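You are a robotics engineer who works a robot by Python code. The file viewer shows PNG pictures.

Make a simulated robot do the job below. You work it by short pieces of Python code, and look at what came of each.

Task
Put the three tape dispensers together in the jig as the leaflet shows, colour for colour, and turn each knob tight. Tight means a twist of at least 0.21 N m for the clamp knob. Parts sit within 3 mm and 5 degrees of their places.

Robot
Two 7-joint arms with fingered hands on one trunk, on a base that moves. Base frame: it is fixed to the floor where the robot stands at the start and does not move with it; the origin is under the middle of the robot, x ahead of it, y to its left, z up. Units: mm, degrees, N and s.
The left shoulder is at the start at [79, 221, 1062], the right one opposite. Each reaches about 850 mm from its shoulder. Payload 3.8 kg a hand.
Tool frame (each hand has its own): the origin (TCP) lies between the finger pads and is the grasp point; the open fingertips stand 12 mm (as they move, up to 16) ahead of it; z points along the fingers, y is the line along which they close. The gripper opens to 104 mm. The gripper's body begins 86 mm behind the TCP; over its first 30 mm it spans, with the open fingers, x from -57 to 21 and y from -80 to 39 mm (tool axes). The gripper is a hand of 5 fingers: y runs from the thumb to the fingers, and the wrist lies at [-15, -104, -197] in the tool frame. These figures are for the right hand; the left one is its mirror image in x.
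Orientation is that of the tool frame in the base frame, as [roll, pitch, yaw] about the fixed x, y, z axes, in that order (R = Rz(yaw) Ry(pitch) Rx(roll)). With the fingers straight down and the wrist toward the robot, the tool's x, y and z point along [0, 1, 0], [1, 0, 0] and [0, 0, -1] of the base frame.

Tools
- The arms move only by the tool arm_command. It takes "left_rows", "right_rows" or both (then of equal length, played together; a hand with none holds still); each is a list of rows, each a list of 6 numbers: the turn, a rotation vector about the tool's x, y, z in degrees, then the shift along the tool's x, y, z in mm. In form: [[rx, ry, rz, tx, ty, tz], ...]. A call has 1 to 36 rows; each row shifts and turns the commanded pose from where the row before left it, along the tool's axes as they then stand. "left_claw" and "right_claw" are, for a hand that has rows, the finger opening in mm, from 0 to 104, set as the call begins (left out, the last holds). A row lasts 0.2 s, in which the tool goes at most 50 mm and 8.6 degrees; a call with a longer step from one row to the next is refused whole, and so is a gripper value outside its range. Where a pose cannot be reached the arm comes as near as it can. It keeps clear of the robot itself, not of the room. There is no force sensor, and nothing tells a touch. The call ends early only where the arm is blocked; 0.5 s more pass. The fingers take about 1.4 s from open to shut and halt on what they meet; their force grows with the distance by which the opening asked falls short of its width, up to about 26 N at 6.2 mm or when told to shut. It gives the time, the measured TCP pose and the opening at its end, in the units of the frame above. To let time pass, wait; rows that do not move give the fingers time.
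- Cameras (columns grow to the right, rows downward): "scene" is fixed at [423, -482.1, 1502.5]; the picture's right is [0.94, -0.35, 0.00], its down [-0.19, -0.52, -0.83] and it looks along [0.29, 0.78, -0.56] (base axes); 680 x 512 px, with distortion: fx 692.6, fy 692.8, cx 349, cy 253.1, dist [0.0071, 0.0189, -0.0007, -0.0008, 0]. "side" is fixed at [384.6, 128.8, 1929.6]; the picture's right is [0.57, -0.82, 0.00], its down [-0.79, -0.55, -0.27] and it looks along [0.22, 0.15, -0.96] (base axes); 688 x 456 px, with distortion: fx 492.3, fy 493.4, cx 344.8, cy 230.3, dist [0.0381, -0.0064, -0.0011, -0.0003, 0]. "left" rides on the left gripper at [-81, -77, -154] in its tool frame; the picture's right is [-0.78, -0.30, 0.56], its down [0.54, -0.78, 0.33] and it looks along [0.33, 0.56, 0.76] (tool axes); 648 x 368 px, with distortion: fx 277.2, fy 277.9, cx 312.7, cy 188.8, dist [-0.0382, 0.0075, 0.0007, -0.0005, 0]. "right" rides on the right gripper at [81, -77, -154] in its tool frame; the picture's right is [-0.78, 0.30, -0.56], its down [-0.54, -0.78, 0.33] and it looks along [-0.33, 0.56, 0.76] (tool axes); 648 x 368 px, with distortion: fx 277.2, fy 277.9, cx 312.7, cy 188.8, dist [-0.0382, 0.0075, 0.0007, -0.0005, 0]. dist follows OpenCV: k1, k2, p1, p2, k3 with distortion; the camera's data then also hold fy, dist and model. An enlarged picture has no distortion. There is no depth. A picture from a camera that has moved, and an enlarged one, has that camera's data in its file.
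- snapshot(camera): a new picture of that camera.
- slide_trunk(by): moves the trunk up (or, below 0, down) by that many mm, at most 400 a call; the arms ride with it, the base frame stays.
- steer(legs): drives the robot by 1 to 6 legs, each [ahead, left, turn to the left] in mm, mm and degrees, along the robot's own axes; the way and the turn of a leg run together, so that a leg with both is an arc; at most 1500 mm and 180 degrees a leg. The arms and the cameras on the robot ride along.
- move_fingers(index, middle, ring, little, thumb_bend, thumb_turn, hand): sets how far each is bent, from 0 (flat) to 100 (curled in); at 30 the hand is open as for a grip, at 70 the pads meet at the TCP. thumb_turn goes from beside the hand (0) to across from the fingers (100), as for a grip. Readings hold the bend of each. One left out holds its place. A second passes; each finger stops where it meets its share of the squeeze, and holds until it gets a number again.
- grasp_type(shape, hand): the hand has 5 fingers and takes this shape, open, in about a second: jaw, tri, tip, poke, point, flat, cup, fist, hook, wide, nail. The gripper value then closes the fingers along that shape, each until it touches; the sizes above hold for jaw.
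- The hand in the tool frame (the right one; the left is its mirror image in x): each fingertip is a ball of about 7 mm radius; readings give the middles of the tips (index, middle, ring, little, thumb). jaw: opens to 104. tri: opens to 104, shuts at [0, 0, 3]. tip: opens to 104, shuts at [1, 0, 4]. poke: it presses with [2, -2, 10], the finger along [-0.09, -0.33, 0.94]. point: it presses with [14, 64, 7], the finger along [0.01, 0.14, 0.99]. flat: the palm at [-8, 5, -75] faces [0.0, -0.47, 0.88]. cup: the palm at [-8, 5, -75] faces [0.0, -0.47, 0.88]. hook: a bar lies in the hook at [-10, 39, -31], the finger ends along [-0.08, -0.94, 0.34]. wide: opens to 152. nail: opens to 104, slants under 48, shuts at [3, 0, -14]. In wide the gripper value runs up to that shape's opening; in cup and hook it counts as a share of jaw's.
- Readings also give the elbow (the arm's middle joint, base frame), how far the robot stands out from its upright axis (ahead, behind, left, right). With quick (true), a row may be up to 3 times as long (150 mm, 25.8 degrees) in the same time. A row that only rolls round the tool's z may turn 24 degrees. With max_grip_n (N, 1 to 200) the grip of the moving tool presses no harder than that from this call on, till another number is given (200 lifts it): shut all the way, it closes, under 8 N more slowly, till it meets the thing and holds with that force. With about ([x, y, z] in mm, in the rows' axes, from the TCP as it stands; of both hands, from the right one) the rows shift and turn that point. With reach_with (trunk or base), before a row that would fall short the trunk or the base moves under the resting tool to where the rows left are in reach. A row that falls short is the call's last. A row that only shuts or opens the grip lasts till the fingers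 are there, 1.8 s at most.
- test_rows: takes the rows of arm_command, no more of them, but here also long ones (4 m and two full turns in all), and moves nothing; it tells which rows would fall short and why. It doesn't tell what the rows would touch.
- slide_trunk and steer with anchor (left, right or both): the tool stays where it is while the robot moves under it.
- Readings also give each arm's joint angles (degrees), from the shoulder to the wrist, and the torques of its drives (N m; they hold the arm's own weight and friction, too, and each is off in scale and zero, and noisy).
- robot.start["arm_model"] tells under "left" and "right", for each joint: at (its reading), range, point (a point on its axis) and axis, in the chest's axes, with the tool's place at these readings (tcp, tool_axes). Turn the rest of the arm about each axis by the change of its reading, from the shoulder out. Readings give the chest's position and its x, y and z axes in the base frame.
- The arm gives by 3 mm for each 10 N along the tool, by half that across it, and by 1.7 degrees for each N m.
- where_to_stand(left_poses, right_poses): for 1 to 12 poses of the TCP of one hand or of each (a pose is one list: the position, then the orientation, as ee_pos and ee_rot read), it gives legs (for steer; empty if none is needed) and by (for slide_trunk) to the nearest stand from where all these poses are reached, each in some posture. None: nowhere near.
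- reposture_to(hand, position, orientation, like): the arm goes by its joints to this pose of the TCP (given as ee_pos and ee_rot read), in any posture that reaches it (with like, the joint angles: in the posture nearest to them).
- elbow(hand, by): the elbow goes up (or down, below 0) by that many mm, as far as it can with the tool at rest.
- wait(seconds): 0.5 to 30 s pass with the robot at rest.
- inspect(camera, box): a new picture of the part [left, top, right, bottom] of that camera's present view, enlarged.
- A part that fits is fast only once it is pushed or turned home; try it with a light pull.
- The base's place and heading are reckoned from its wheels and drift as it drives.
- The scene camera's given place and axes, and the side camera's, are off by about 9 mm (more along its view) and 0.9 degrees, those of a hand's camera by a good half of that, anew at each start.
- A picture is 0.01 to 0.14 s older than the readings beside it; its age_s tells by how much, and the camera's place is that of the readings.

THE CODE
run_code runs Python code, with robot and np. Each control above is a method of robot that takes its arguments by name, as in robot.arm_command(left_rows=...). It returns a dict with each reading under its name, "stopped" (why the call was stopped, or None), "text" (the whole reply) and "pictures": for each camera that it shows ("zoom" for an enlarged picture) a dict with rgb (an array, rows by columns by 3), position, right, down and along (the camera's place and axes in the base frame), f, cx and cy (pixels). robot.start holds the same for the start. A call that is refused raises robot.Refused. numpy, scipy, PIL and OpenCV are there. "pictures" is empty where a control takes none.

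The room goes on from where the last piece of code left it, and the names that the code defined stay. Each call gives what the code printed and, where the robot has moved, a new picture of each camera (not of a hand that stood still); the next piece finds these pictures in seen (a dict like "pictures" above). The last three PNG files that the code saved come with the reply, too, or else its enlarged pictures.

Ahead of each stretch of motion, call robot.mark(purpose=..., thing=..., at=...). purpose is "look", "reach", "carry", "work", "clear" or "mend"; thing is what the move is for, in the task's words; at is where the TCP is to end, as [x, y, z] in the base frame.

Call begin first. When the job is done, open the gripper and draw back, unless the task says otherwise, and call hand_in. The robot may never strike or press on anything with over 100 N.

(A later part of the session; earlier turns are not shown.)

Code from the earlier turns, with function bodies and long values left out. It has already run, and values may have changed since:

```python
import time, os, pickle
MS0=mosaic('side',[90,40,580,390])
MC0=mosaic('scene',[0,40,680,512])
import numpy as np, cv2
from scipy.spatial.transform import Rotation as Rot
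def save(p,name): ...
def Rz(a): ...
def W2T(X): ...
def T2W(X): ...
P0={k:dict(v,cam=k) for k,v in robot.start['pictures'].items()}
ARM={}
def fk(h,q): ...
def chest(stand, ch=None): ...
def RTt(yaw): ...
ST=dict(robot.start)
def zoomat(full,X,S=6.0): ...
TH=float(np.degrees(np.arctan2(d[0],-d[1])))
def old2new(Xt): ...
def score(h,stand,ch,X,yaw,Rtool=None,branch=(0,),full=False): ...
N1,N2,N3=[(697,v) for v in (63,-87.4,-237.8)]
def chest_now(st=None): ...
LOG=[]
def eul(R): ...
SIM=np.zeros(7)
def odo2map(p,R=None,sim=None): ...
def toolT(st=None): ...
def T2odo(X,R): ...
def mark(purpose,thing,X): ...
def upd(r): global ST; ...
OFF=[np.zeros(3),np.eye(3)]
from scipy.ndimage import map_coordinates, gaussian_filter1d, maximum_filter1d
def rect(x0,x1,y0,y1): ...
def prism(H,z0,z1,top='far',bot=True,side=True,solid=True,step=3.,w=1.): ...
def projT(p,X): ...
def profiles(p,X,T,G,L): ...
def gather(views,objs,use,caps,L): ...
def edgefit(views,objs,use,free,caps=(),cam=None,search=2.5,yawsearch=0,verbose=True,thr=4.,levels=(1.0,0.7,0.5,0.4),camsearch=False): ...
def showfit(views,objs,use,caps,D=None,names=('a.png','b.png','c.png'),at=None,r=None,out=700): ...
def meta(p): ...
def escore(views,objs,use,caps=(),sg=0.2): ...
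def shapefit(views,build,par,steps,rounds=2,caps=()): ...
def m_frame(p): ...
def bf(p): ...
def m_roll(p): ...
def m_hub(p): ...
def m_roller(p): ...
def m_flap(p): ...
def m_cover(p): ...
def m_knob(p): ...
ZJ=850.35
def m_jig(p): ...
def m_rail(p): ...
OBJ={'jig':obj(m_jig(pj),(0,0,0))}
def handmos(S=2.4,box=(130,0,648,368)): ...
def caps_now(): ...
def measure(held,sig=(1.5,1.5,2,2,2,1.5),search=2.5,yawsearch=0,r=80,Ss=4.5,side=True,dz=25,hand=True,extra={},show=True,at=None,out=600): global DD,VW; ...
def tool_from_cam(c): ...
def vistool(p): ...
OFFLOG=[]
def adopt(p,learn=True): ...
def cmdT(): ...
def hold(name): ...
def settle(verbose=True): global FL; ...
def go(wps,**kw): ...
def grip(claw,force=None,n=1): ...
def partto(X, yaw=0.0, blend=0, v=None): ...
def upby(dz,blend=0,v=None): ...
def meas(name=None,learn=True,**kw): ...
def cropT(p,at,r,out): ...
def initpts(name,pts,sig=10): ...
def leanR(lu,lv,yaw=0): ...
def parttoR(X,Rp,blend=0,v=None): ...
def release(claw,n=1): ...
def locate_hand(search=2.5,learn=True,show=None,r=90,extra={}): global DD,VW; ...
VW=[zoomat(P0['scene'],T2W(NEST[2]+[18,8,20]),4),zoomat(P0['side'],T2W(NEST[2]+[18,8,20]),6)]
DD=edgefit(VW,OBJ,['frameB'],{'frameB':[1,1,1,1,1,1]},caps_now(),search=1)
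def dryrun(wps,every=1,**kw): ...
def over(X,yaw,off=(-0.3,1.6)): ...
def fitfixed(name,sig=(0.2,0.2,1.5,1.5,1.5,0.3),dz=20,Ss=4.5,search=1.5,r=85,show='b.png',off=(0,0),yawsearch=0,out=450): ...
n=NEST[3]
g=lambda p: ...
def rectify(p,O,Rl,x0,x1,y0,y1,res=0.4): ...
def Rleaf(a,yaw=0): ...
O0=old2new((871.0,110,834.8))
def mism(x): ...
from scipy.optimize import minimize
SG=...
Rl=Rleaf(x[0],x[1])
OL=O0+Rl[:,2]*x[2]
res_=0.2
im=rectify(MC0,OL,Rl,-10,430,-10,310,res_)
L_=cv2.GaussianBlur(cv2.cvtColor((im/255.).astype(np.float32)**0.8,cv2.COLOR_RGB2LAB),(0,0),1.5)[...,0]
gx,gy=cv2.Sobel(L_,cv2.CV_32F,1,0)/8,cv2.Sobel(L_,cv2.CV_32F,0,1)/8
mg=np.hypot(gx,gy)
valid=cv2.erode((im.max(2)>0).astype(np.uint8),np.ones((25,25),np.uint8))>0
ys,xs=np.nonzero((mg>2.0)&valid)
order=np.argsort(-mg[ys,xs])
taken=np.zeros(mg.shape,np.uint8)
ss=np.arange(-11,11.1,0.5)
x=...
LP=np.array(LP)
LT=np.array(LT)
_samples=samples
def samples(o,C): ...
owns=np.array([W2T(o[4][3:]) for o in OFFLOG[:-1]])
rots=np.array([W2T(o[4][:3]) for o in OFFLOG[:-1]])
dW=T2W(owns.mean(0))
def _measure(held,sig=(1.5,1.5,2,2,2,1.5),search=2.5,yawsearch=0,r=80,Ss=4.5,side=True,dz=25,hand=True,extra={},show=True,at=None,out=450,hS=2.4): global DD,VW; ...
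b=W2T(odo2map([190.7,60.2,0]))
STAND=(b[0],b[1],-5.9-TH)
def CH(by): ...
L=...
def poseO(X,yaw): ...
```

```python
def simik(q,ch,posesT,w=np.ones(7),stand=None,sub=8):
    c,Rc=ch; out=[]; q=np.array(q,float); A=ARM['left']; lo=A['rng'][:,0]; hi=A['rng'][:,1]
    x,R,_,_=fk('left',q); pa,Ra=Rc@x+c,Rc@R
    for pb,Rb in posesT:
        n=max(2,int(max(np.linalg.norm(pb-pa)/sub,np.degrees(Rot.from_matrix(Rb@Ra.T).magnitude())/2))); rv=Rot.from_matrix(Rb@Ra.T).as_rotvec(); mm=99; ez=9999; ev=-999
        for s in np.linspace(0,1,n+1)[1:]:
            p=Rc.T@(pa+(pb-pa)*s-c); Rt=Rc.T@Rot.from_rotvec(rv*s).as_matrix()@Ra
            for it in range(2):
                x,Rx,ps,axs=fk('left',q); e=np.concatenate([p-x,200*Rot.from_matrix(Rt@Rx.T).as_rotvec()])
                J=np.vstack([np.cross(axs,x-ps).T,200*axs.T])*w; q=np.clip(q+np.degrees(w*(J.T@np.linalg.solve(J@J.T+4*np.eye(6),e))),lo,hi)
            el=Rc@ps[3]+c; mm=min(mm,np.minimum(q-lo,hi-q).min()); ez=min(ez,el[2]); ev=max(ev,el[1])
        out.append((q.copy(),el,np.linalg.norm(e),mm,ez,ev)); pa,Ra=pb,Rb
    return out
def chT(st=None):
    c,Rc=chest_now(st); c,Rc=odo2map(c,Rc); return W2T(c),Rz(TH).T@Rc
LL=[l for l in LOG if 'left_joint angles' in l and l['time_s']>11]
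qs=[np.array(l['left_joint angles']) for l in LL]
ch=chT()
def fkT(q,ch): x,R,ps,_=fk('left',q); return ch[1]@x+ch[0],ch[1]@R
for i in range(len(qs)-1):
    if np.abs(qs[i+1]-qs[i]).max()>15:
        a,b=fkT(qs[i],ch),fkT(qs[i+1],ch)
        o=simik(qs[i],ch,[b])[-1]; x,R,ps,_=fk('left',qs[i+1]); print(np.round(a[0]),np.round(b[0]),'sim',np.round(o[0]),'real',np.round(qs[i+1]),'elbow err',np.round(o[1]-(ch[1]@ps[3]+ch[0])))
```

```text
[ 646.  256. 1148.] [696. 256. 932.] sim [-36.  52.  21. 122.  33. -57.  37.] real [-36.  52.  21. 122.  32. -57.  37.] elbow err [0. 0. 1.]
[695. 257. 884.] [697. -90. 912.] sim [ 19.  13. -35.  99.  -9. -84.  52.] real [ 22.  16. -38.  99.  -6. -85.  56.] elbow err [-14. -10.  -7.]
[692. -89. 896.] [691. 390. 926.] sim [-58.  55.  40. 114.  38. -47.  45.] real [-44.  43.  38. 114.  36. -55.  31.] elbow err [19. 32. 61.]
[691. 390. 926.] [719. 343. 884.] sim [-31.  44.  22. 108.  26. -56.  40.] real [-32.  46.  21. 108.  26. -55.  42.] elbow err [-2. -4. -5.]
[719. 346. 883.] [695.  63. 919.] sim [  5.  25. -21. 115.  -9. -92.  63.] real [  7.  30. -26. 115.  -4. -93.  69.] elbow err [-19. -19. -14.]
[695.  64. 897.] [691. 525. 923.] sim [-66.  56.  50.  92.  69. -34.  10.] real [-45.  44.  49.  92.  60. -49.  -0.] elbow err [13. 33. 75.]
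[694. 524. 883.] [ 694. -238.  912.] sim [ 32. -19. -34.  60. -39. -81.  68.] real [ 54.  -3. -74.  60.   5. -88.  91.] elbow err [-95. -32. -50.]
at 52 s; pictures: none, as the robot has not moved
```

```python
tn=OBJ['rollTan']['t']
for yw in (0,10,-10):
    dryrun([upby(70),((760,150,1000),yw),((tn[0],tn[1],930),yw),((tn[0],tn[1],864),yw)])
dryrun([upby(70),((760,150,1000),0),((tn[0]+10,tn[1],930),0),((tn[0]+10,tn[1],864),0)])
for by in (30,60):
    ch=chest(STAND,CH(by)); q=[40,40,10,70,30,-70,30]
    P_=[(np.array(X,float),RTt(y)) for X,y in [((850,300,1000),0),((973,388,866),10),((900,300,960),0),((780,100,965),-30),((697,-238,960),-60),((697,-238,882),-60),((697,-238,970),-60),((800,200,980),-10),((973,523,930),28),((973,523,866),28),((800,200,965),-20),((697,-87,960),-60),((697,-87,882),-60)]]
    for (X,R),o in zip(P_,simik(q,ch,P_)): print(by,X,np.round(o[0]),np.round(o[1]),np.round(o[2:]))
```

```text
every row is in reach
every row is in reach
every row is in reach
every row is in reach
30 [ 850.  300. 1000.] [  34.   58.   22.  104.   47. -102.   16.] [519. 383. 968.] [  0.  13. 913. 383.]
30 [973. 388. 866.] [ 47.  53.   5.  64.  35. -74.   7.] [554. 349. 969.] [  0.  14. 962. 383.]
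30 [900. 300. 960.] [ 39.  56.  13.  93.  43. -93.  13.] [533. 369. 966.] [  0.  22. 963. 369.]
30 [780. 100. 965.] [  38.   47.    4.  122.   53. -102.   16.] [537. 336. 931.] [  0.  13. 931. 369.]
30 [ 697. -238.  960.] [ 69.  10. -40.  99.  41. -96.  17.] [599. 113. 955.] [  0.  12. 929. 332.]
30 [ 697. -238.  882.] [ 60.  13. -43. 100.  37. -87.  16.] [580. 136. 918.] [  0.  20. 918. 136.]
30 [ 697. -238.  970.] [ 70.  10. -40.  99.  42. -97.  17.] [601. 110. 960.] [  0.  18. 921. 134.]
30 [800. 200. 980.] [  31.   51.   18.  120.   48. -106.   21.] [516. 362. 936.] [  0.   8. 933. 362.]
30 [973. 523. 930.] [ 75.  58.  -3.  36.  24. -71.   5.] [ 584.  351. 1049.] [  1.  10. 936. 383.]
30 [973. 523. 866.] [ 65.  57.   0.  36.  27. -65.   7.] [ 576.  352. 1023.] [   0.   34. 1023.  352.]
30 [800. 200. 965.] [ 25.  54.  21. 118.  56. -98.  13.] [500. 380. 942.] [  0.  17. 940. 390.]
30 [697. -87. 960.] [ 57.  33. -26. 121.  56. -99.  14.] [588. 243. 935.] [  0.  16. 935. 379.]
30 [697. -87. 882.] [ 45.  36. -28. 123.  50. -89.  11.] [555. 271. 905.] [  0.  17. 905. 271.]
60 [ 850.  300. 1000.] [ 28.  55.  22. 104.  45. -98.  15.] [504. 382. 984.] [  0.  17. 948. 382.]
60 [973. 388. 866.] [ 46.  50.   5.  60.  34. -70.   6.] [549. 343. 992.] [  0.  18. 981. 382.]
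60 [900. 300. 960.] [ 35.  53.  13.  92.  41. -89.  13.] [521. 367. 984.] [  0.  26. 983. 367.]
60 [780. 100. 965.] [ 32.  46.   3. 121.  50. -98.  14.] [516. 338. 948.] [  0.  17. 948. 367.]
60 [ 697. -238.  960.] [ 63.  10. -40.  98.  38. -93.  14.] [581. 118. 968.] [  0.  16. 944. 335.]
60 [ 697. -238.  882.] [ 55.  12. -43.  98.  34. -84.  13.] [561. 140. 935.] [  0.  23. 935. 140.]
60 [ 697. -238.  970.] [ 64.   9. -39.  98.  38. -94.  14.] [583. 115. 973.] [  0.  21. 938. 138.]
60 [800. 200. 980.] [  25.   49.   17.  120.   45. -102.   20.] [497. 363. 953.] [  0.  12. 947. 363.]
60 [973. 523. 930.] [ 73.  56.  -2.  32.  23. -67.   5.] [ 580.  347. 1074.] [  1.  14. 953. 381.]
60 [973. 523. 866.] [ 67.  54.  -0.  28.  24. -59.   5.] [ 578.  343. 1055.] [   0.   26. 1055.  347.]
60 [800. 200. 965.] [ 20.  52.  20. 118.  53. -94.  12.] [482. 380. 960.] [  0.  21. 959. 388.]
60 [697. -87. 960.] [ 50.  32. -26. 120.  52. -96.  11.] [566. 248. 948.] [  0.  19. 948. 379.]
60 [697. -87. 882.] [ 40.  35. -28. 120.  46. -85.   8.] [533. 272. 922.] [  0.  20. 922. 272.]
at 52 s; pictures: scene, side
```

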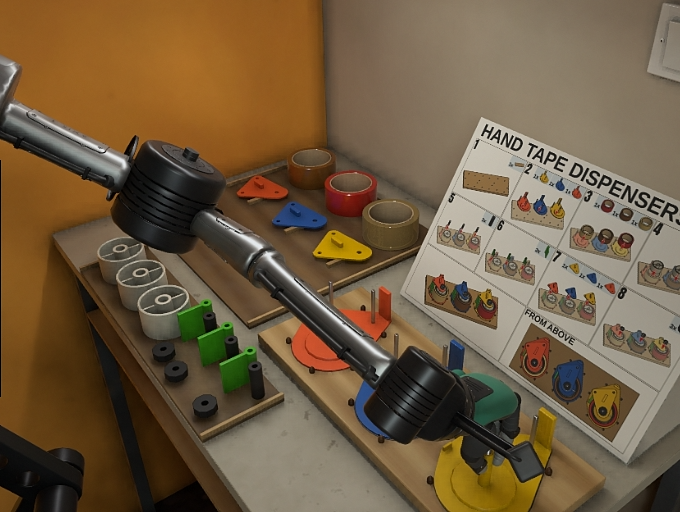

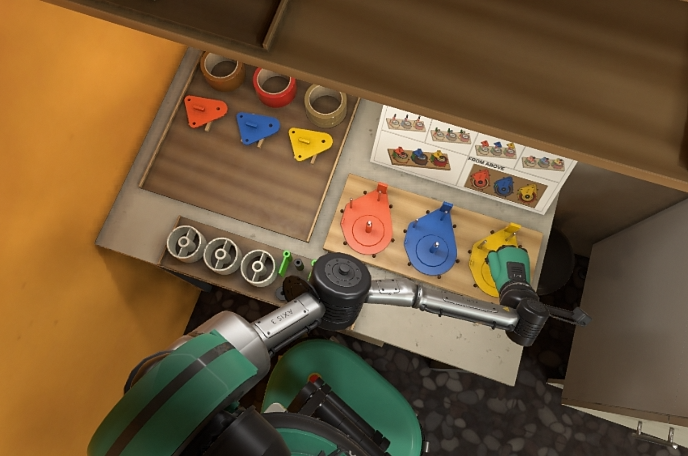

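```python
mark('clear','yellow frame',cmdT()[0]+[0,0,50]); release(36)
mark('reach','tan tape roll',(tn[0],tn[1],866))
ROFF=(2.8,1.0)
OFF[0]=np.array([-1.5,-0.5,-0.3]); OFF[1]=Rot.from_rotvec(np.radians([-0.1,0.1,-0.2])).as_matrix()
go([upby(80,35),((770,140,985),0,100),(over((tn[0],tn[1],965),0,ROFF),0,30),(over((tn[0],tn[1],915),0,ROFF),0)],claw=90)
r=upd(robot.grasp_type(shape='wide',hand='left')); print(r['left_finger_gap'],r['left_fingertips']); settle()
OBJ['frameY']['R']=Rz(-0.25); OBJ['frameY']['t'][2]=ZJ; fitfixed('frameY',off=(18,8),Ss=4)
meas('rollTan',sig=(0.1,0.1,0.01,2,2,0.3),search=2,Ss=5,r=85,dz=35,out=450)
```

```text
gap 36.7 tips [[-9.0, 24.6, 3.1], [10.0, 25.0, 4.0]] [0.6, -25.6, 3.5] t 53.7
   expected tool [ 693.67 -237.85  896.49] yaw 11.78 | camera data - exp [-1.1   0.37 -1.25] reading - exp [1.42 0.93 0.9 ]
rows 19 t 57.9 meas-cmd [ 0.18 -0.13  0.19] [-0.1   0.1  -0.11] gap 89.8 q [58.9, 49.8, -66.6, 45.6, 62.2, -39.6, 24.1] elbow [429.1, 462.4, 1204.7]
   elbowT [ 546.  319. 1204.]
   expected tool [960.23 251.3  915.  ] yaw -0.00 | camera data - exp [-0.4   0.84 -0.26] reading - exp [ 1.72 -0.12  0.49]
150.9 [[-6.0, 81.4, -13.2], [10.9, 81.8, -12.3], [27.3, 77.8, -13.0], [46.3, 67.3, -27.8], [1.0, -83.7, -14.0]]
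   expected tool [960.23 251.3  915.  ] yaw -0.00 | camera data - exp [-0.31  0.59 -0.19] reading - exp [ 1.82 -0.46  0.59]
fit: inliers 497 of 547 rms 0.14; scene/frameY 244 of 251; side/frameY 253 of 296
   frameY t [ 696.68 -237.07  850.56] yaw -0.09 lean [0.   0.14] moved [-0.14  0.    0.16  0.11  0.01  0.21] sd [0.09 0.11 0.06 0.08 0.07 0.18]
fit: inliers 52 of 62 rms 0.17; 
   cam [-0.05  0.02  0.06  0.19 -0.28 -0.98] sd [0.13 0.13 0.11 0.5  0.46 0.56]
fit: inliers 906 of 1149 rms 0.19; left/rollTan 201 of 204; scene/rollTan 135 of 214; side/rollTan 83 of 137
   rollTan t [962.11 254.21 835.31] yaw 0.00 lean [-0.    0.02] moved [-0.02 -0.    0.    0.88  0.11 -0.27] sd [0.08 0.08 0.01 0.12 0.1  0.12]
   cam [-0.03  0.01  0.01  0.28 -0.11  0.13] sd [0.07 0.08 0.07 0.27 0.27 0.24]
vision tool [960.23 251.38 913.81] yaw 0.05 tilt [-0.02 -0.12] off [-1.52 -0.43 -1.49] [-0.22  0.08 -0.15]
at 59 s; pictures: scene, left, side, b.png, a.png
```

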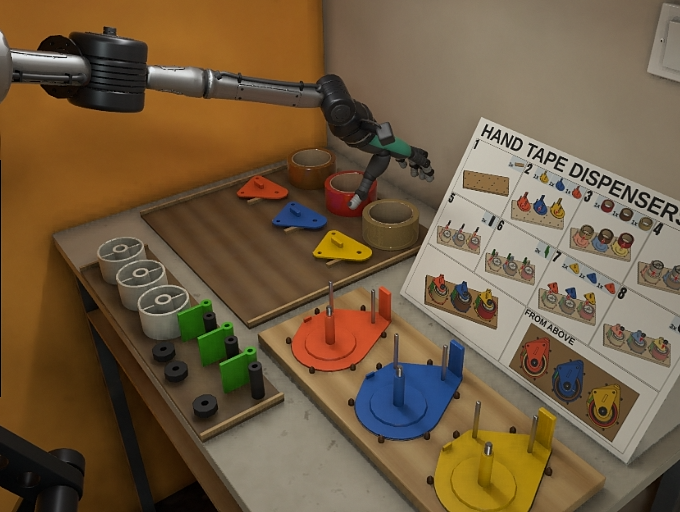

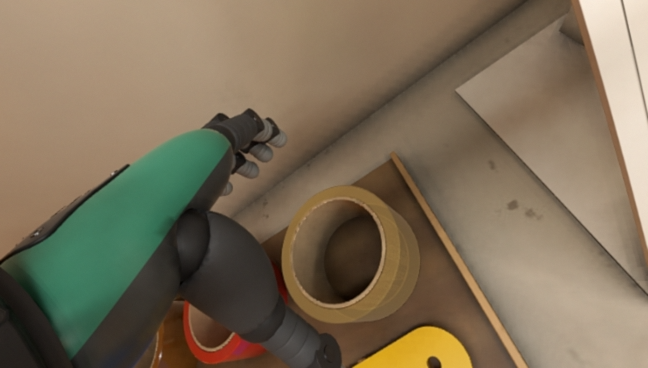

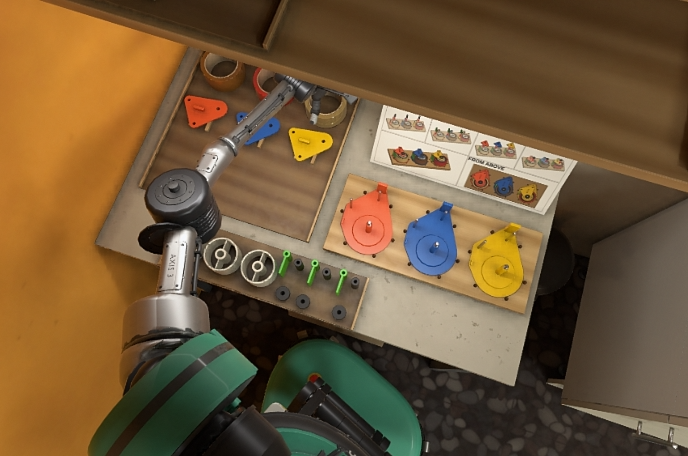

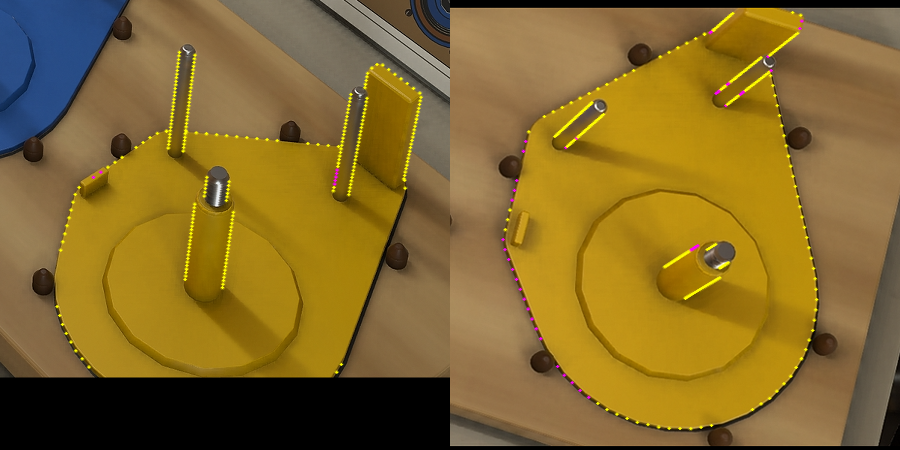

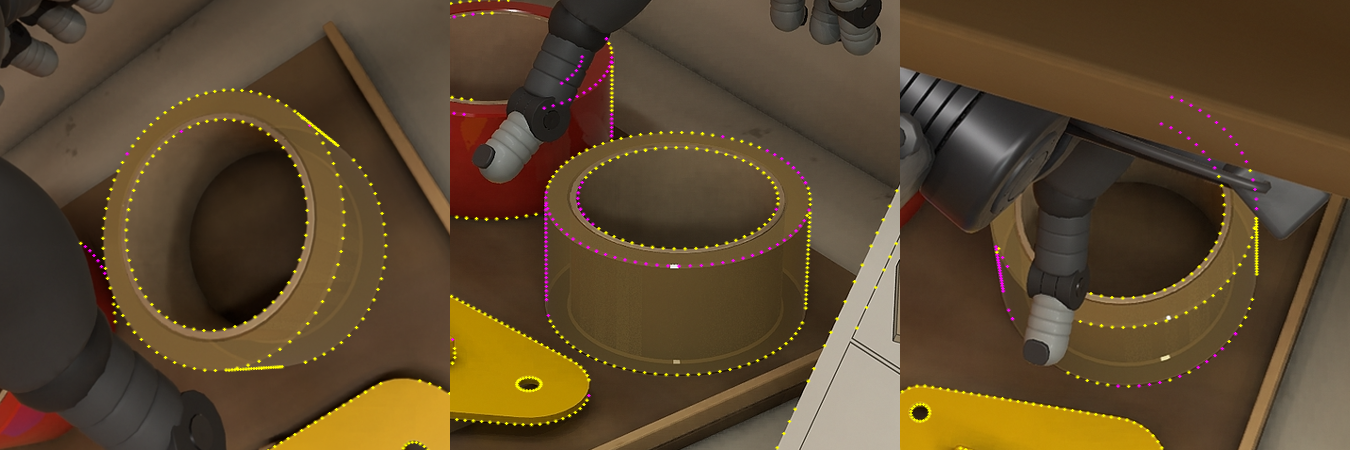

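```python
tn=OBJ['rollTan']['t']
go([(over((tn[0],tn[1],867),0,ROFF),0,0,16)],claw=124)
grip(92)
print(ST['left_fingertips'])
meas('rollTan',sig=(1,1,0.01,2,2,0.7),search=2.5,Ss=5,r=85,dz=35,out=500); hold('rollTan')
```

```text
rows 4 t 60.1 meas-cmd [ 0.74 -1.41 -0.8 ] [ 0.12 -0.02 -0.16] gap 125.6 q [57.1, 41.5, -65.1, 31.5, 65.0, -33.4, 16.3] elbow [445.4, 432.1, 1187.8]
   elbowT [ 553.  286. 1187.]
   expected tool [961.11 251.41 867.  ] yaw -0.00 | camera data - exp [ 0.07 -1.07  1.19] reading - exp [ 1.9  -1.58  0.69]
gap 103.8 tips [[-7.6, 60.8, 2.1], [10.9, 59.2, 2.9]] [0.8, -59.7, 1.4] t 61.2
   expected tool [961.11 251.41 867.  ] yaw -0.00 | camera data - exp [-1.06  0.24  0.16] reading - exp [3.33 0.08 1.69]
[[-7.6, 60.8, 2.1], [10.9, 59.2, 2.9], [27.2, 54.5, 0.3], [43.1, 53.9, -17.8], [0.8, -59.7, 1.4]]
fit: inliers 17 of 18 rms 0.08; 
   cam [-0.04 -0.04 -0.02  1.04 -1.   -0.2 ] sd [0.14 0.14 0.15 0.46 0.6  1.24]
fit: inliers 643 of 867 rms 0.18; left/rollTan 109 of 127; scene/rollTan 98 of 144; side/rollTan 56 of 101
   rollTan t [963.91 254.66 835.31] yaw -0.00 lean [-0.41 -0.36] moved [ 0.37 -0.41  0.    1.8   0.45  0.  ] sd [0.15 0.17 0.01 0.17 0.14 0.16]
   cam [ 0.04 -0.03  0.    0.4   0.48  0.24] sd [0.09 0.09 0.09 0.31 0.29 0.39]
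vision tool [961.69 251.1  867.3 ] yaw 0.03 tilt [0.2  0.37] off [-0.88 -0.56 -1.19] [ 0.19  0.   -0.12]
in hand [ 3.35  2.12 32.01]
at 61 s; pictures: scene, left, side, a.png
```

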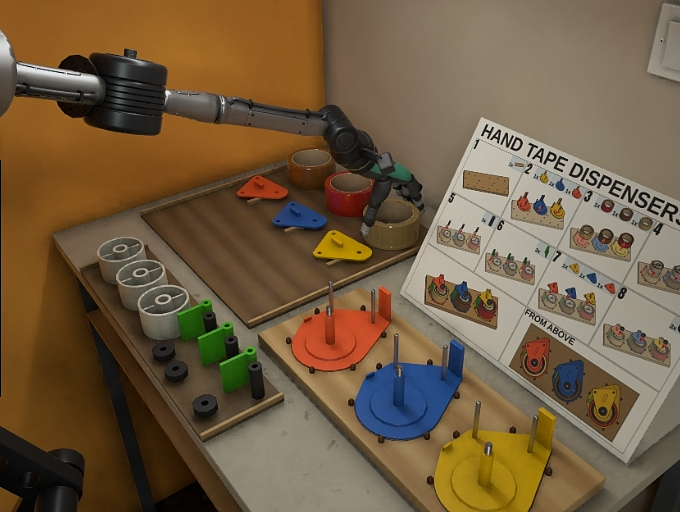

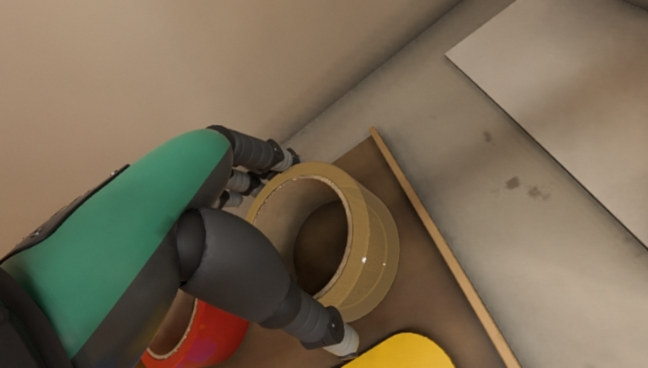

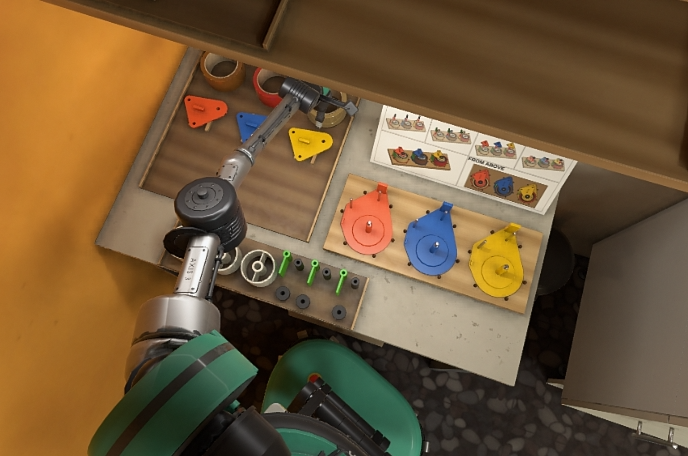

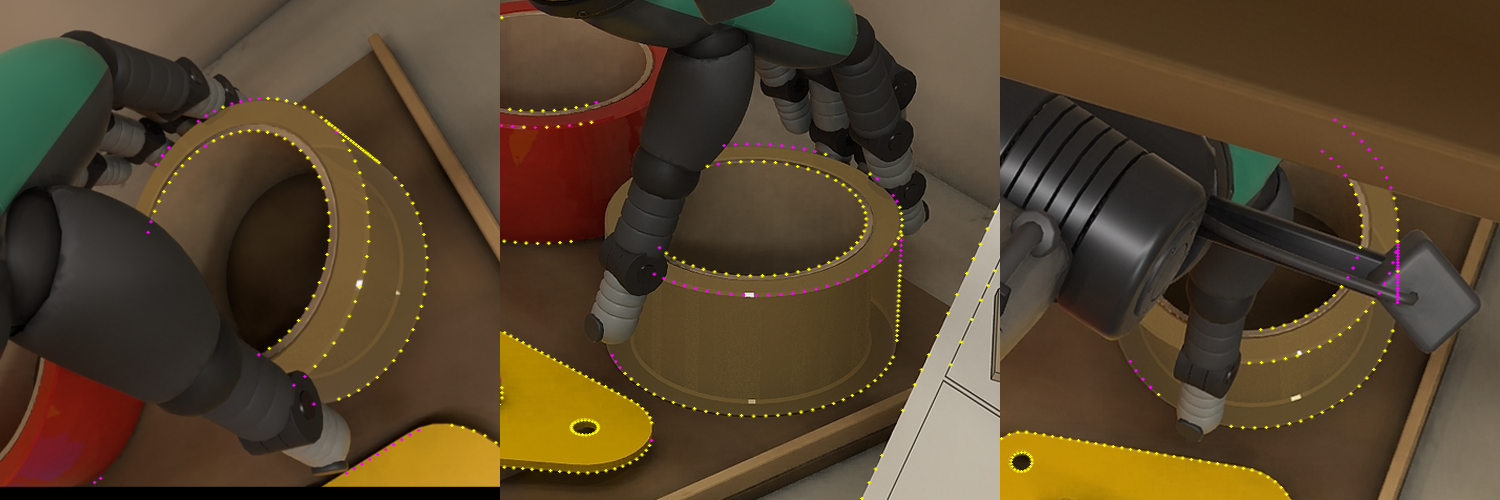

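```python
f=OBJ['frameR']['t']; mark('carry','tan tape roll',f+[0,0,35])
go([upby(30,0,15)])
print(ST['left_fingertips'])
meas(sig=(3,3,0.01,2,2,3),search=3,Ss=5,r=85,dz=25,out=500)
```

```text
rows 3 t 62.2 meas-cmd [ 0.94 -0.21 -0.  ] [ 0.31  0.04 -0.06] gap 98.5 q [58.8, 47.2, -68.6, 41.1, 63.5, -36.7, 22.7] elbow [438.4, 455.8, 1201.3]
   elbowT [ 553.  310. 1200.]
   expected tool [961.69 251.1  897.3 ] yaw 0.03 | camera data - exp [-1.58  0.33  0.44] reading - exp [ 1.85 -0.18  1.19]
[[-5.6, 60.6, 1.9], [10.9, 59.2, 2.9], [27.2, 54.5, 0.3], [43.1, 53.9, -17.8], [0.5, -58.3, 2.3]]
fit: inliers 44 of 49 rms 0.22; 
   cam [-0.   -0.04  0.12  0.8  -0.36  0.29] sd [0.13 0.14 0.09 0.51 0.49 0.75]
fit: inliers 596 of 909 rms 0.20; left/rollTan 62 of 127; scene/rollTan 64 of 147; side/rollTan 37 of 107
   rollTan t [962.54 251.78 864.76] yaw 0.05 lean [-1.52  1.93] moved [-2.28 -1.11 -0.   -1.38 -2.88 -0.56] sd [0.29 0.23 0.01 0.21 0.23 0.26]
   cam [ 0.01 -0.01  0.08  0.1   0.07  0.14] sd [0.08 0.08 0.05 0.31 0.29 0.32]
vision tool [960.85 251.43 898.25] yaw 0.25 tilt [0.23 0.26] off [-1.78 -0.48 -0.23] [ 0.09 -0.06  0.1 ]
in hand [ 0.2   1.56 33.5 ]
at 62 s; pictures: scene, left, side, a.png
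```

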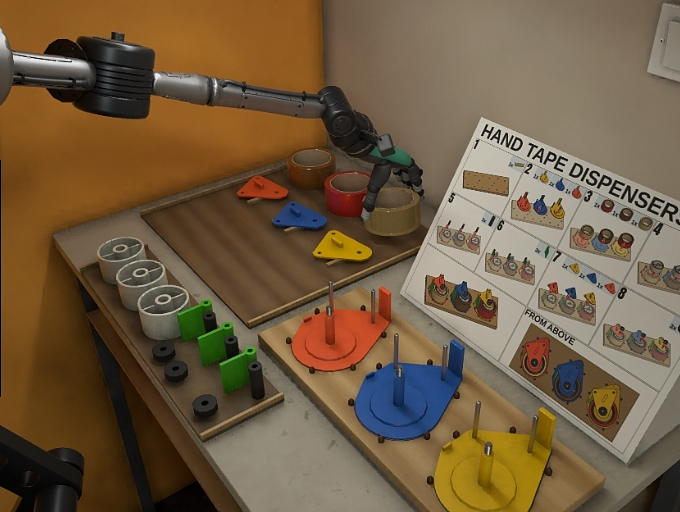

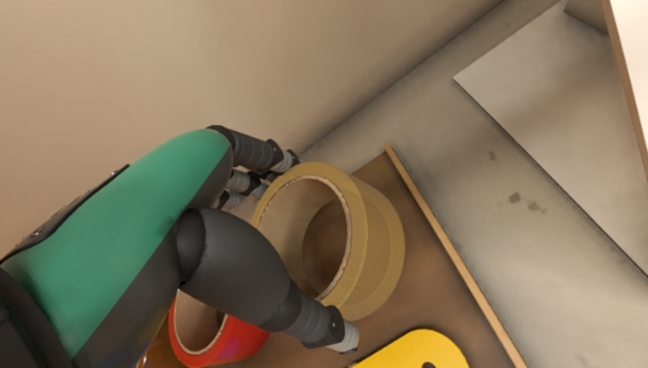

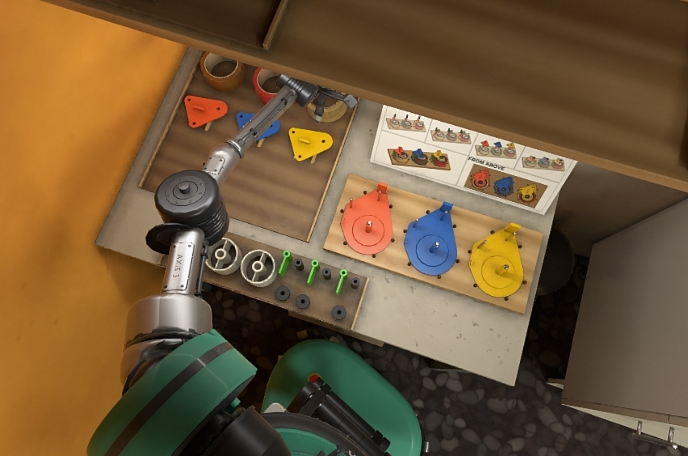

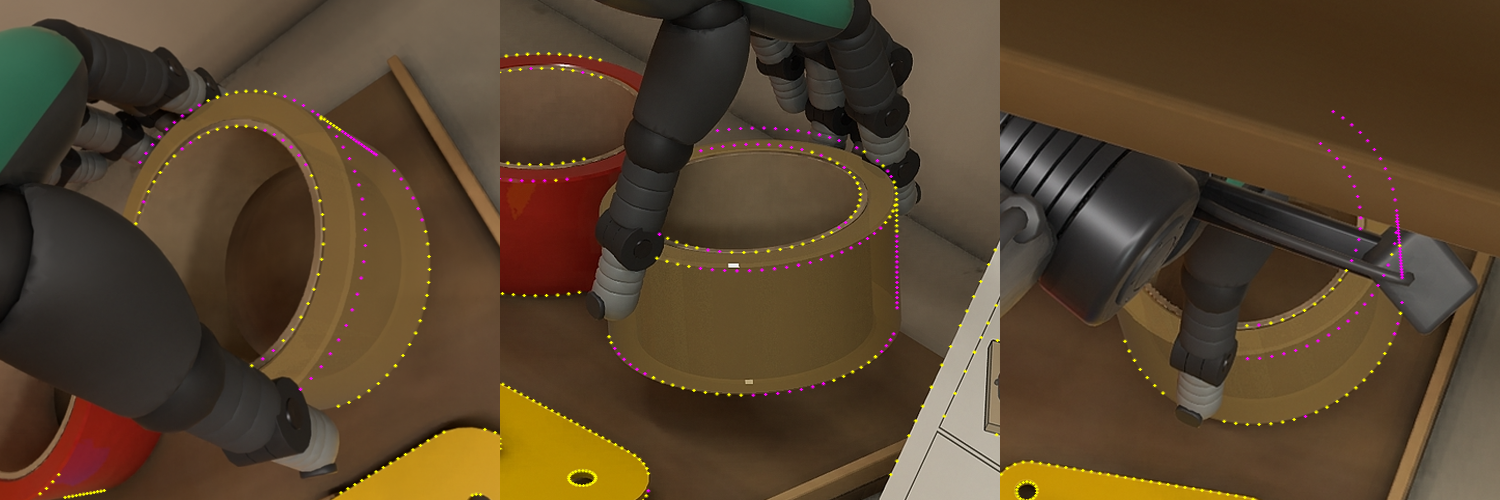

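```python
def multistart(name,views,caps,sig,tilts=(-6,-3,0,3,6),search=2.5,yawsearch=0,pivot=None):
    o=OBJ[name]; t0,R0=o['t'].copy(),o['R'].copy(); g=toolT()[0] if pivot is None else pivot; best=None
    near={k:v for k,v in OBJ.items() if k==name or (k not in('leaf','jig') and np.linalg.norm((v['t']-t0)[:2])<130)}
    for a in tilts:
        for b in tilts:
            d=leanR(a,b); o['t']=g+d@(t0-g); o['R']=d@R0
            try: D=edgefit(views,near,[name],{name:sig},caps,search=search,yawsearch=yawsearch,verbose=False,levels=(1.0,0.6,0.4))
            except Exception as e: continue
            sc=sum(dd['inl'].sum() for dd in D)
            if best is None or sc>best[0]: best=(sc,o['t'].copy(),o['R'].copy())
    o['t'],o['R']=best[1],best[2]
def _measure(held,sig=(1.5,1.5,2,2,2,1.5),search=2.5,yawsearch=0,r=80,Ss=4.5,side=True,dz=25,hand=True,extra={},show=True,at=None,out=450,hS=2.4,tilts=None):
    global VW,DD
    X=OBJ[held]['t']+OBJ[held]['R']@np.array([0,0,dz]) if at is None else np.array(at,float)
    VW=([handmos(hS)] if hand else [])+[zoomat(P0['scene'],T2W(X),Ss)]+([zoomat(P0['side'],T2W(X),6)] if side else [])
    caps=caps_now()
    if hand:
        st=[k for k in OBJ if k!=held and k not in extra]
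        edgefit(VW[:1],OBJ,st,{},caps,cam=[0.15,0.15,0.15,1.3,1.3,1.3],search=2.8)
    if tilts is not None: multistart(held,VW,caps,sig,tilts,search,yawsearch); search=0
    DD=edgefit(VW,OBJ,list(OBJ),dict({held:sig},**extra),caps,cam=[0.1,0.1,0.1,.6,.6,.6] if hand else None,search=search,yawsearch=yawsearch)
    if show: showfit(VW,OBJ,None,caps,DD,at=X,r=r,out=out)
t=time.time(); meas(sig=(3,3,0.01,2,2,3),search=2.5,Ss=5,r=85,dz=25,out=500,tilts=(-6,-3,0,3,6)); print(time.time()-t)
```

```text
fit: inliers 30 of 40 rms 0.09; 
   cam [-0.02 -0.04 -0.01  0.74 -0.25 -0.21] sd [0.13 0.14 0.13 0.51 0.5  0.88]
fit: inliers 687 of 912 rms 0.18; left/rollTan 117 of 137; scene/rollTan 110 of 150; side/rollTan 28 of 106
   rollTan t [963.03 250.01 862.58] yaw 0.17 lean [-0.4   5.78] moved [-0.03  0.05 -0.    0.13  0.22 -0.24] sd [0.14 0.16 0.01 0.19 0.2  0.16]
   cam [-0.01  0.01  0.02  0.08  0.24 -0.19] sd [0.08 0.08 0.08 0.3  0.27 0.26]
vision tool [960.98 251.36 897.33] yaw 0.05 tilt [0.2  0.22] off [-1.64 -0.51 -1.16] [ 0.04 -0.04 -0.1 ]
in hand [-1.48  1.94 34.75]
10.756547212600708
at 62 s; pictures: a.png
```

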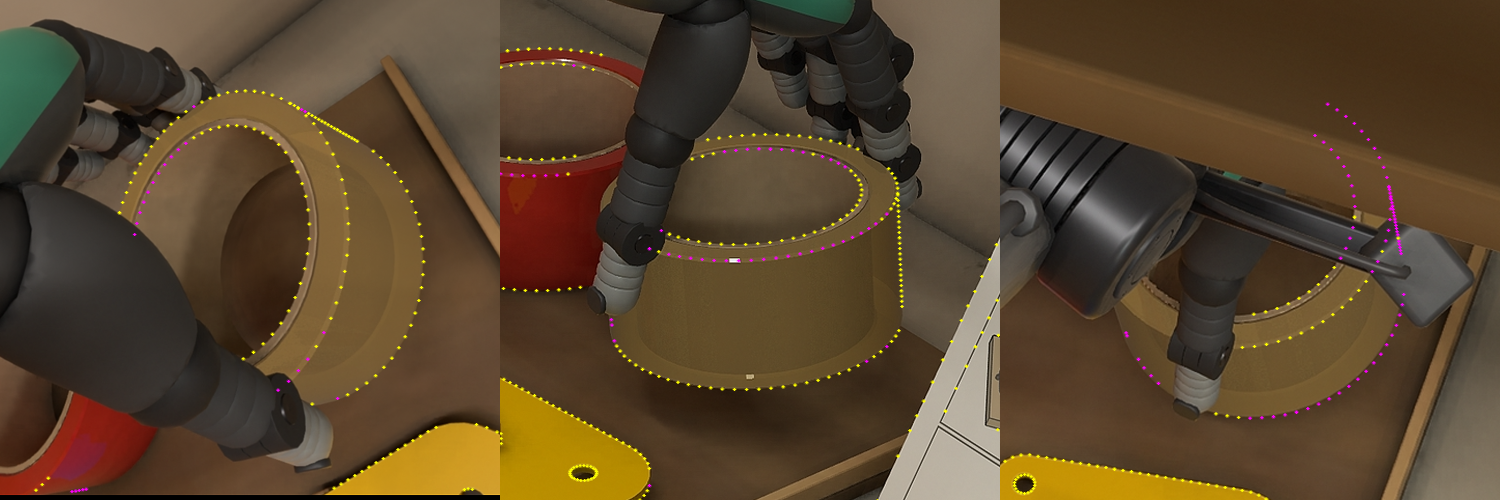

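```python
OFF[0]=np.array([-0.6,-0.6,-0.2])
go([partto((955,255,925),0,30,30),partto((810,215,945),-25,80),partto((f[0],f[1],945),-60,20),partto((f[0],f[1],927),-60,0,15)])
print(ST['left_fingertips'])
meas(sig=(3,3,0.01,2,2,3),search=2.5,Ss=4,r=85,dz=10,out=500,tilts=(-4,0,4))
```

```text
rows 13 t 65.3 meas-cmd [ 1.16  1.01 -0.63] [-0.04  0.17 -0.08] gap 95.4 q [54.2, 75.6, -75.8, 117.4, 59.7, -39.4, 10.1] elbow [338.9, 545.7, 1253.6]
   elbowT [ 483.  425. 1253.]
   expected tool [693.89  62.93 961.72] yaw -60.10 | camera data - exp [ 0.46  2.69 -0.7 ] reading - exp [ 2.14  1.05 -0.43]
[[-6.1, 57.7, 2.8], [11.0, 53.0, 4.9], [26.4, 51.8, -0.1], [43.9, 51.2, -16.1], [1.3, -58.4, 2.0]]
fit: inliers 1014 of 1245 rms 0.20; 
   cam [-0.17  0.04 -0.09 -0.53  0.72  0.15] sd [0.04 0.03 0.01 0.13 0.16 0.22]
fit: inliers 1809 of 2124 rms 0.19; left/rollTan 119 of 133; scene/rollTan 127 of 153; side/rollTan 102 of 104
   rollTan t [690.65  65.37 923.68] yaw -59.94 lean [6.12 1.86] moved [ 0.25  0.43  0.   -0.24  0.27 -0.18] sd [0.14 0.14 0.01 0.14 0.12 0.11]
   cam [-0.02  0.04 -0.01  0.16  0.11  0.14] sd [0.03 0.03 0.01 0.11 0.13 0.15]
vision tool [693.77  65.81 961.2 ] yaw -60.14 tilt [4.75 2.93] off [-1.52  2.12 -0.72] [-0.28  0.24 -0.15]
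in hand [-6.55 -1.06 37.06]
at 65 s; pictures: scene, left, side, a.png
```

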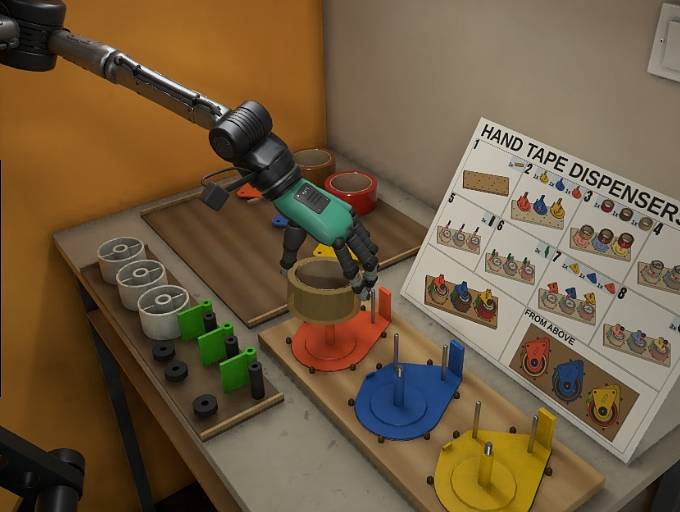

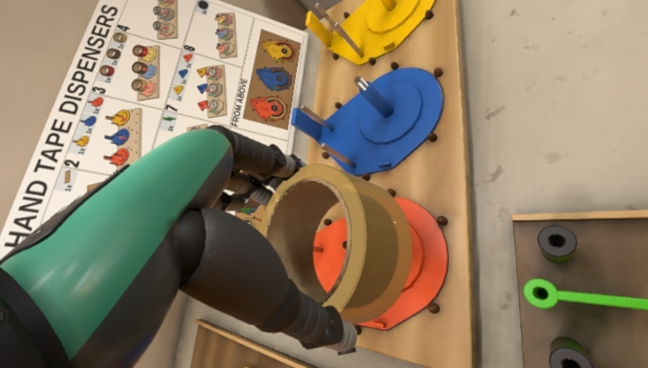

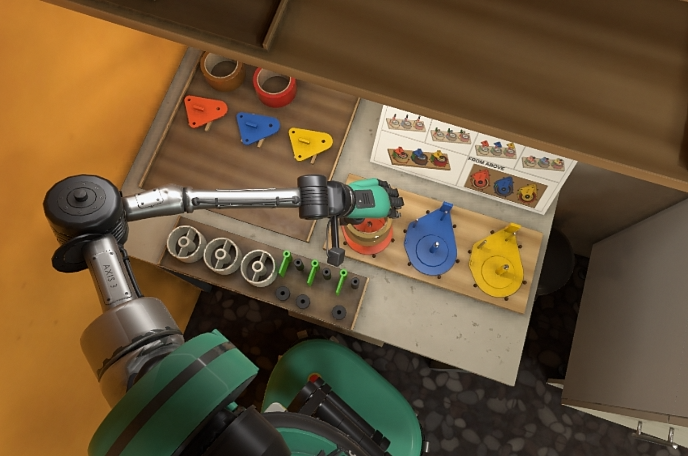

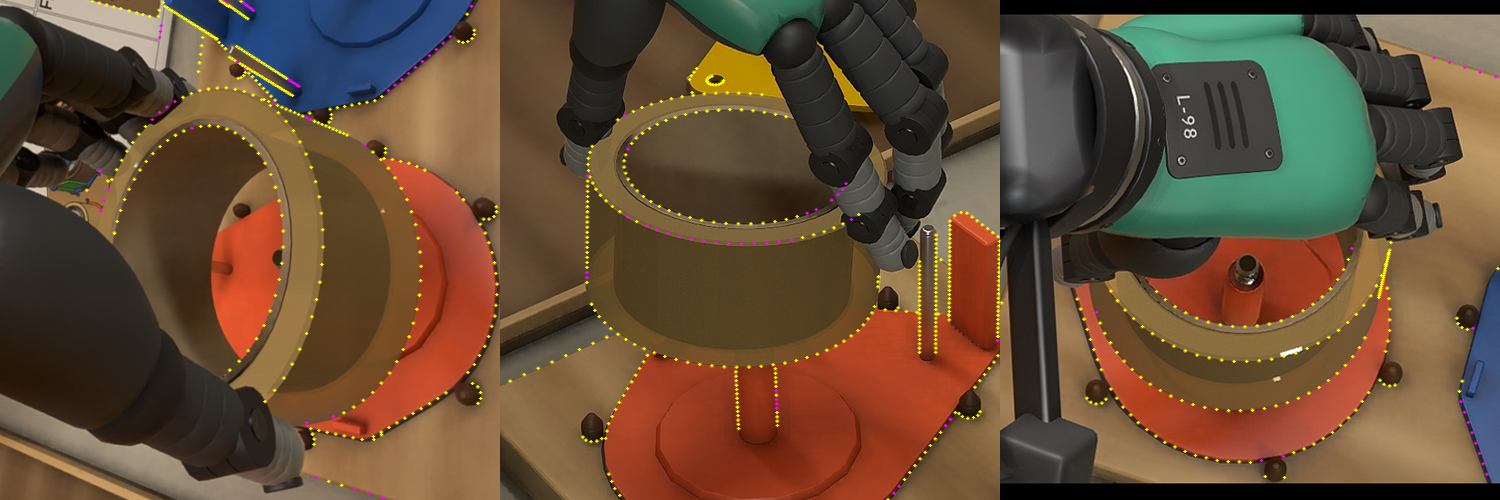

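```python
def setdown_loose(name,f,zplate,gh,rad,press=0.5,v=20,lead=0.4):
    o=OBJ[name]; X,R=cmdT(); ax=o['R'][:,2]; low=rad*np.hypot(ax[0],ax[1]); g=o['t']+ax*gh
    d1=np.array([f[0],f[1],zplate+low+1.0])+np.r_[ax[:2]/max(np.hypot(ax[0],ax[1]),0.02)*lead,0]-o['t']
    d2=np.array([f[0],f[1],zplate+gh-press])-g
    return [(X+d1*[1,1,0.3],R,8,v),(X+d1+[0,0,6],R,0,v),(X+d1,R,1.5,7),(X+d2,R,0,4)]
f=OBJ['frameR']['t']
go(setdown_loose('rollTan',f,ZJ+2.8,42,49.6))
OBJ['rollTan']['R']=np.eye(3); OBJ['rollTan']['t']=np.array([f[0],f[1],ZJ+2.8]); hold('rollTan')
meas(sig=(3,3,0.01,2,2,3),search=2.5,Ss=4,r=85,dz=25,out=500,tilts=(-3,0,3))
```

```text
rows 7 t 67.2 meas-cmd [0.28 0.5  0.53] [-0.1  -0.18 -0.11] gap 95.3 q [47.6, 69.4, -77.9, 109.3, 50.8, -32.5, 13.1] elbow [351.2, 530.6, 1224.6]
   elbowT [ 490.  407. 1224.]
   expected tool [695.3   61.51 890.44] yaw -60.14 | camera data - exp [ 0.33 -1.16  1.02] reading - exp [ 1.27 -2.07  1.25]
in hand [-1.98 -0.01 37.27]
fit: inliers 730 of 873 rms 0.18; 
   cam [-0.08  0.04 -0.04 -0.78  0.25  0.44] sd [0.04 0.04 0.01 0.11 0.13 0.22]
fit: inliers 1612 of 1826 rms 0.19; left/rollTan 120 of 135; scene/rollTan 115 of 140; side/rollTan 100 of 104
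   rollTan t [695.85  62.   854.95] yaw 0.03 lean [ 0.77 -0.67] moved [-0.06 -0.06 -0.    0.05 -0.04  0.03] sd [0.18 0.14 0.01 0.11 0.12 0.13]
   cam [-0.01  0.01 -0.01  0.05  0.03  0.06] sd [0.04 0.03 0.01 0.1  0.11 0.17]
vision tool [694.76  60.31 891.87] yaw -60.11 tilt [5.03 2.81] off [-1.7   0.82  0.71] [-0.32 -0.08 -0.12]
in hand [-1.93 -0.97 36.9 ]
at 67 s; pictures: scene, left, side, a.png
```

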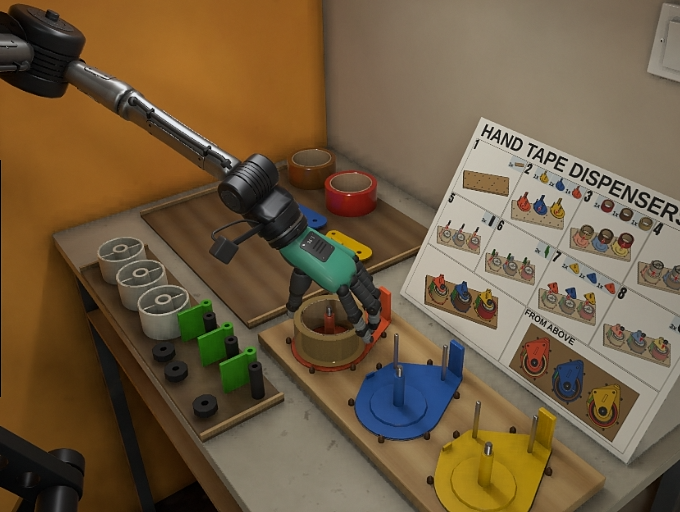

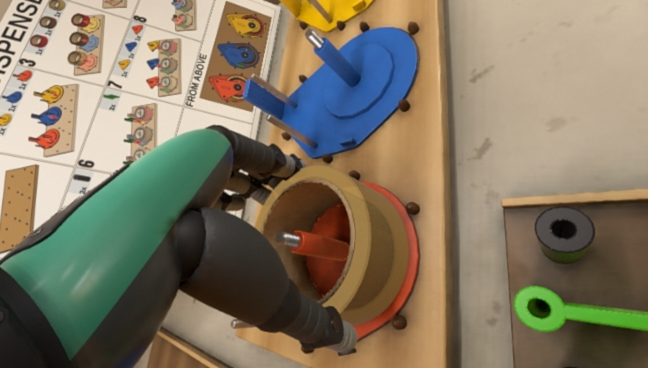

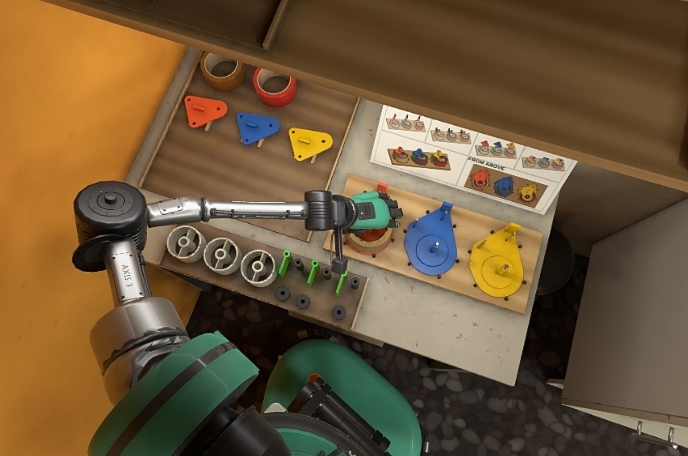

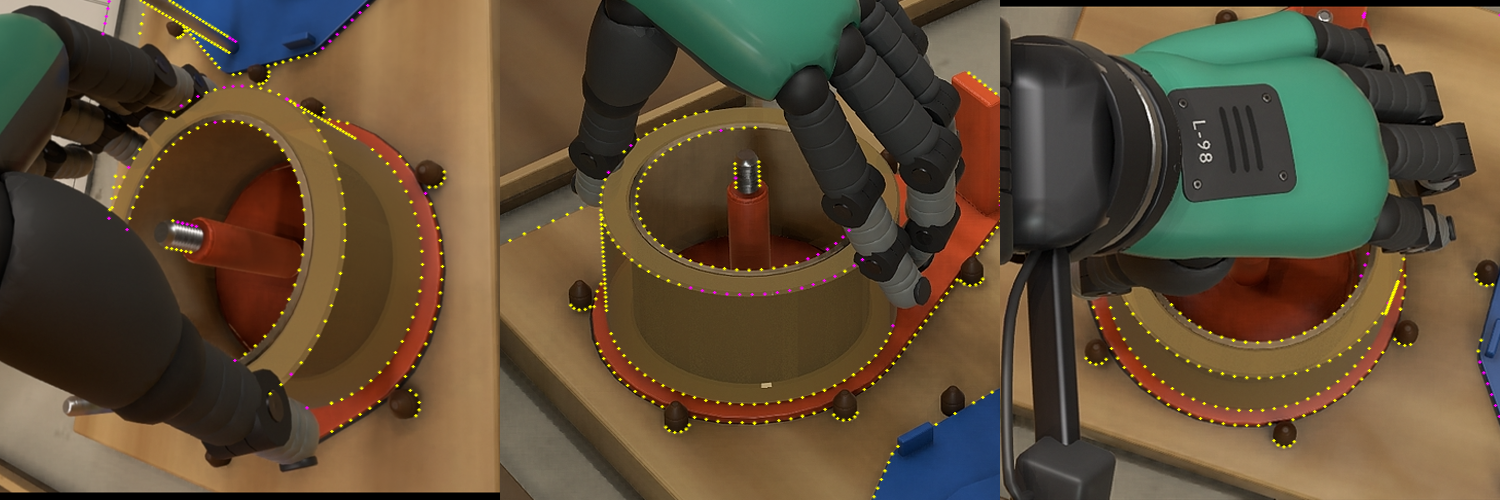

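```python
X,R=cmdT(); go([(X+[0.4,0.5,-1.8],R)])
mark('clear','tan tape roll',cmdT()[0]+[0,0,60]); release(118)
meas('rollTan',sig=(1,1,0.01,1.5,1.5,1.5),search=1.5,Ss=4,r=85,dz=25,out=400,extra={'frameR':[0.01,0.01,0.4,0.4,0.4,0.01]})
```

```text
rows 1 t 67.9 meas-cmd [-0.87  0.61  1.43] [-0.17 -0.25 -0.22] gap 97.7 q [47.5, 69.6, -78.0, 109.2, 50.8, -32.0, 12.9] elbow [348.5, 533.1, 1221.4]
   elbowT [ 488.  410. 1220.]
   expected tool [695.16  60.81 890.07] yaw -60.11 | camera data - exp [-1.16  1.2   0.27] reading - exp [ 0.74 -0.44  0.72]
gap 118.0 tips [[-6.4, 64.8, -1.1], [11.1, 66.4, -0.4]] [-1.6, -66.7, -2.2] t 69.5
   expected tool [695.16  60.81 890.07] yaw -60.11 | camera data - exp [ 0.89  2.12 -1.72] reading - exp [ 2.07 -0.2  -1.38]
fit: inliers 674 of 798 rms 0.19; 
   cam [-0.15 -0.03 -0.07 -1.47 -0.68 -0.1 ] sd [0.05 0.04 0.02 0.11 0.14 0.23]
fit: inliers 1583 of 1811 rms 0.18; left/frameR 36 of 41; left/rollTan 132 of 148; scene/frameR 81 of 85; scene/rollTan 121 of 146; side/frameR 35 of 39; side/rollTan 94 of 104
   rollTan t [696.64  61.72 853.81] yaw 0.02 lean [-0.06 -0.27] moved [-0.4  -0.83 -0.    0.39 -0.77  0.65] sd [0.17 0.13 0.01 0.11 0.12 0.13]
   frameR t [696.81  62.46 850.44] yaw -0.31 lean [0.14 0.14] moved [-0.    0.    0.05  0.14  0.02  0.  ] sd [0.01 0.01 0.14 0.08 0.1  0.01]
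   cam [-0.01 -0.   -0.    0.    0.05 -0.05] sd [0.04 0.03 0.01 0.1  0.11 0.16]
vision tool [694.63  61.76 888.3 ] yaw -60.09 tilt [4.77 2.96] off [-2.48  1.59 -1.05] [-0.25  0.22 -0.09]
at 70 s; pictures: scene, left, side, a.png
```

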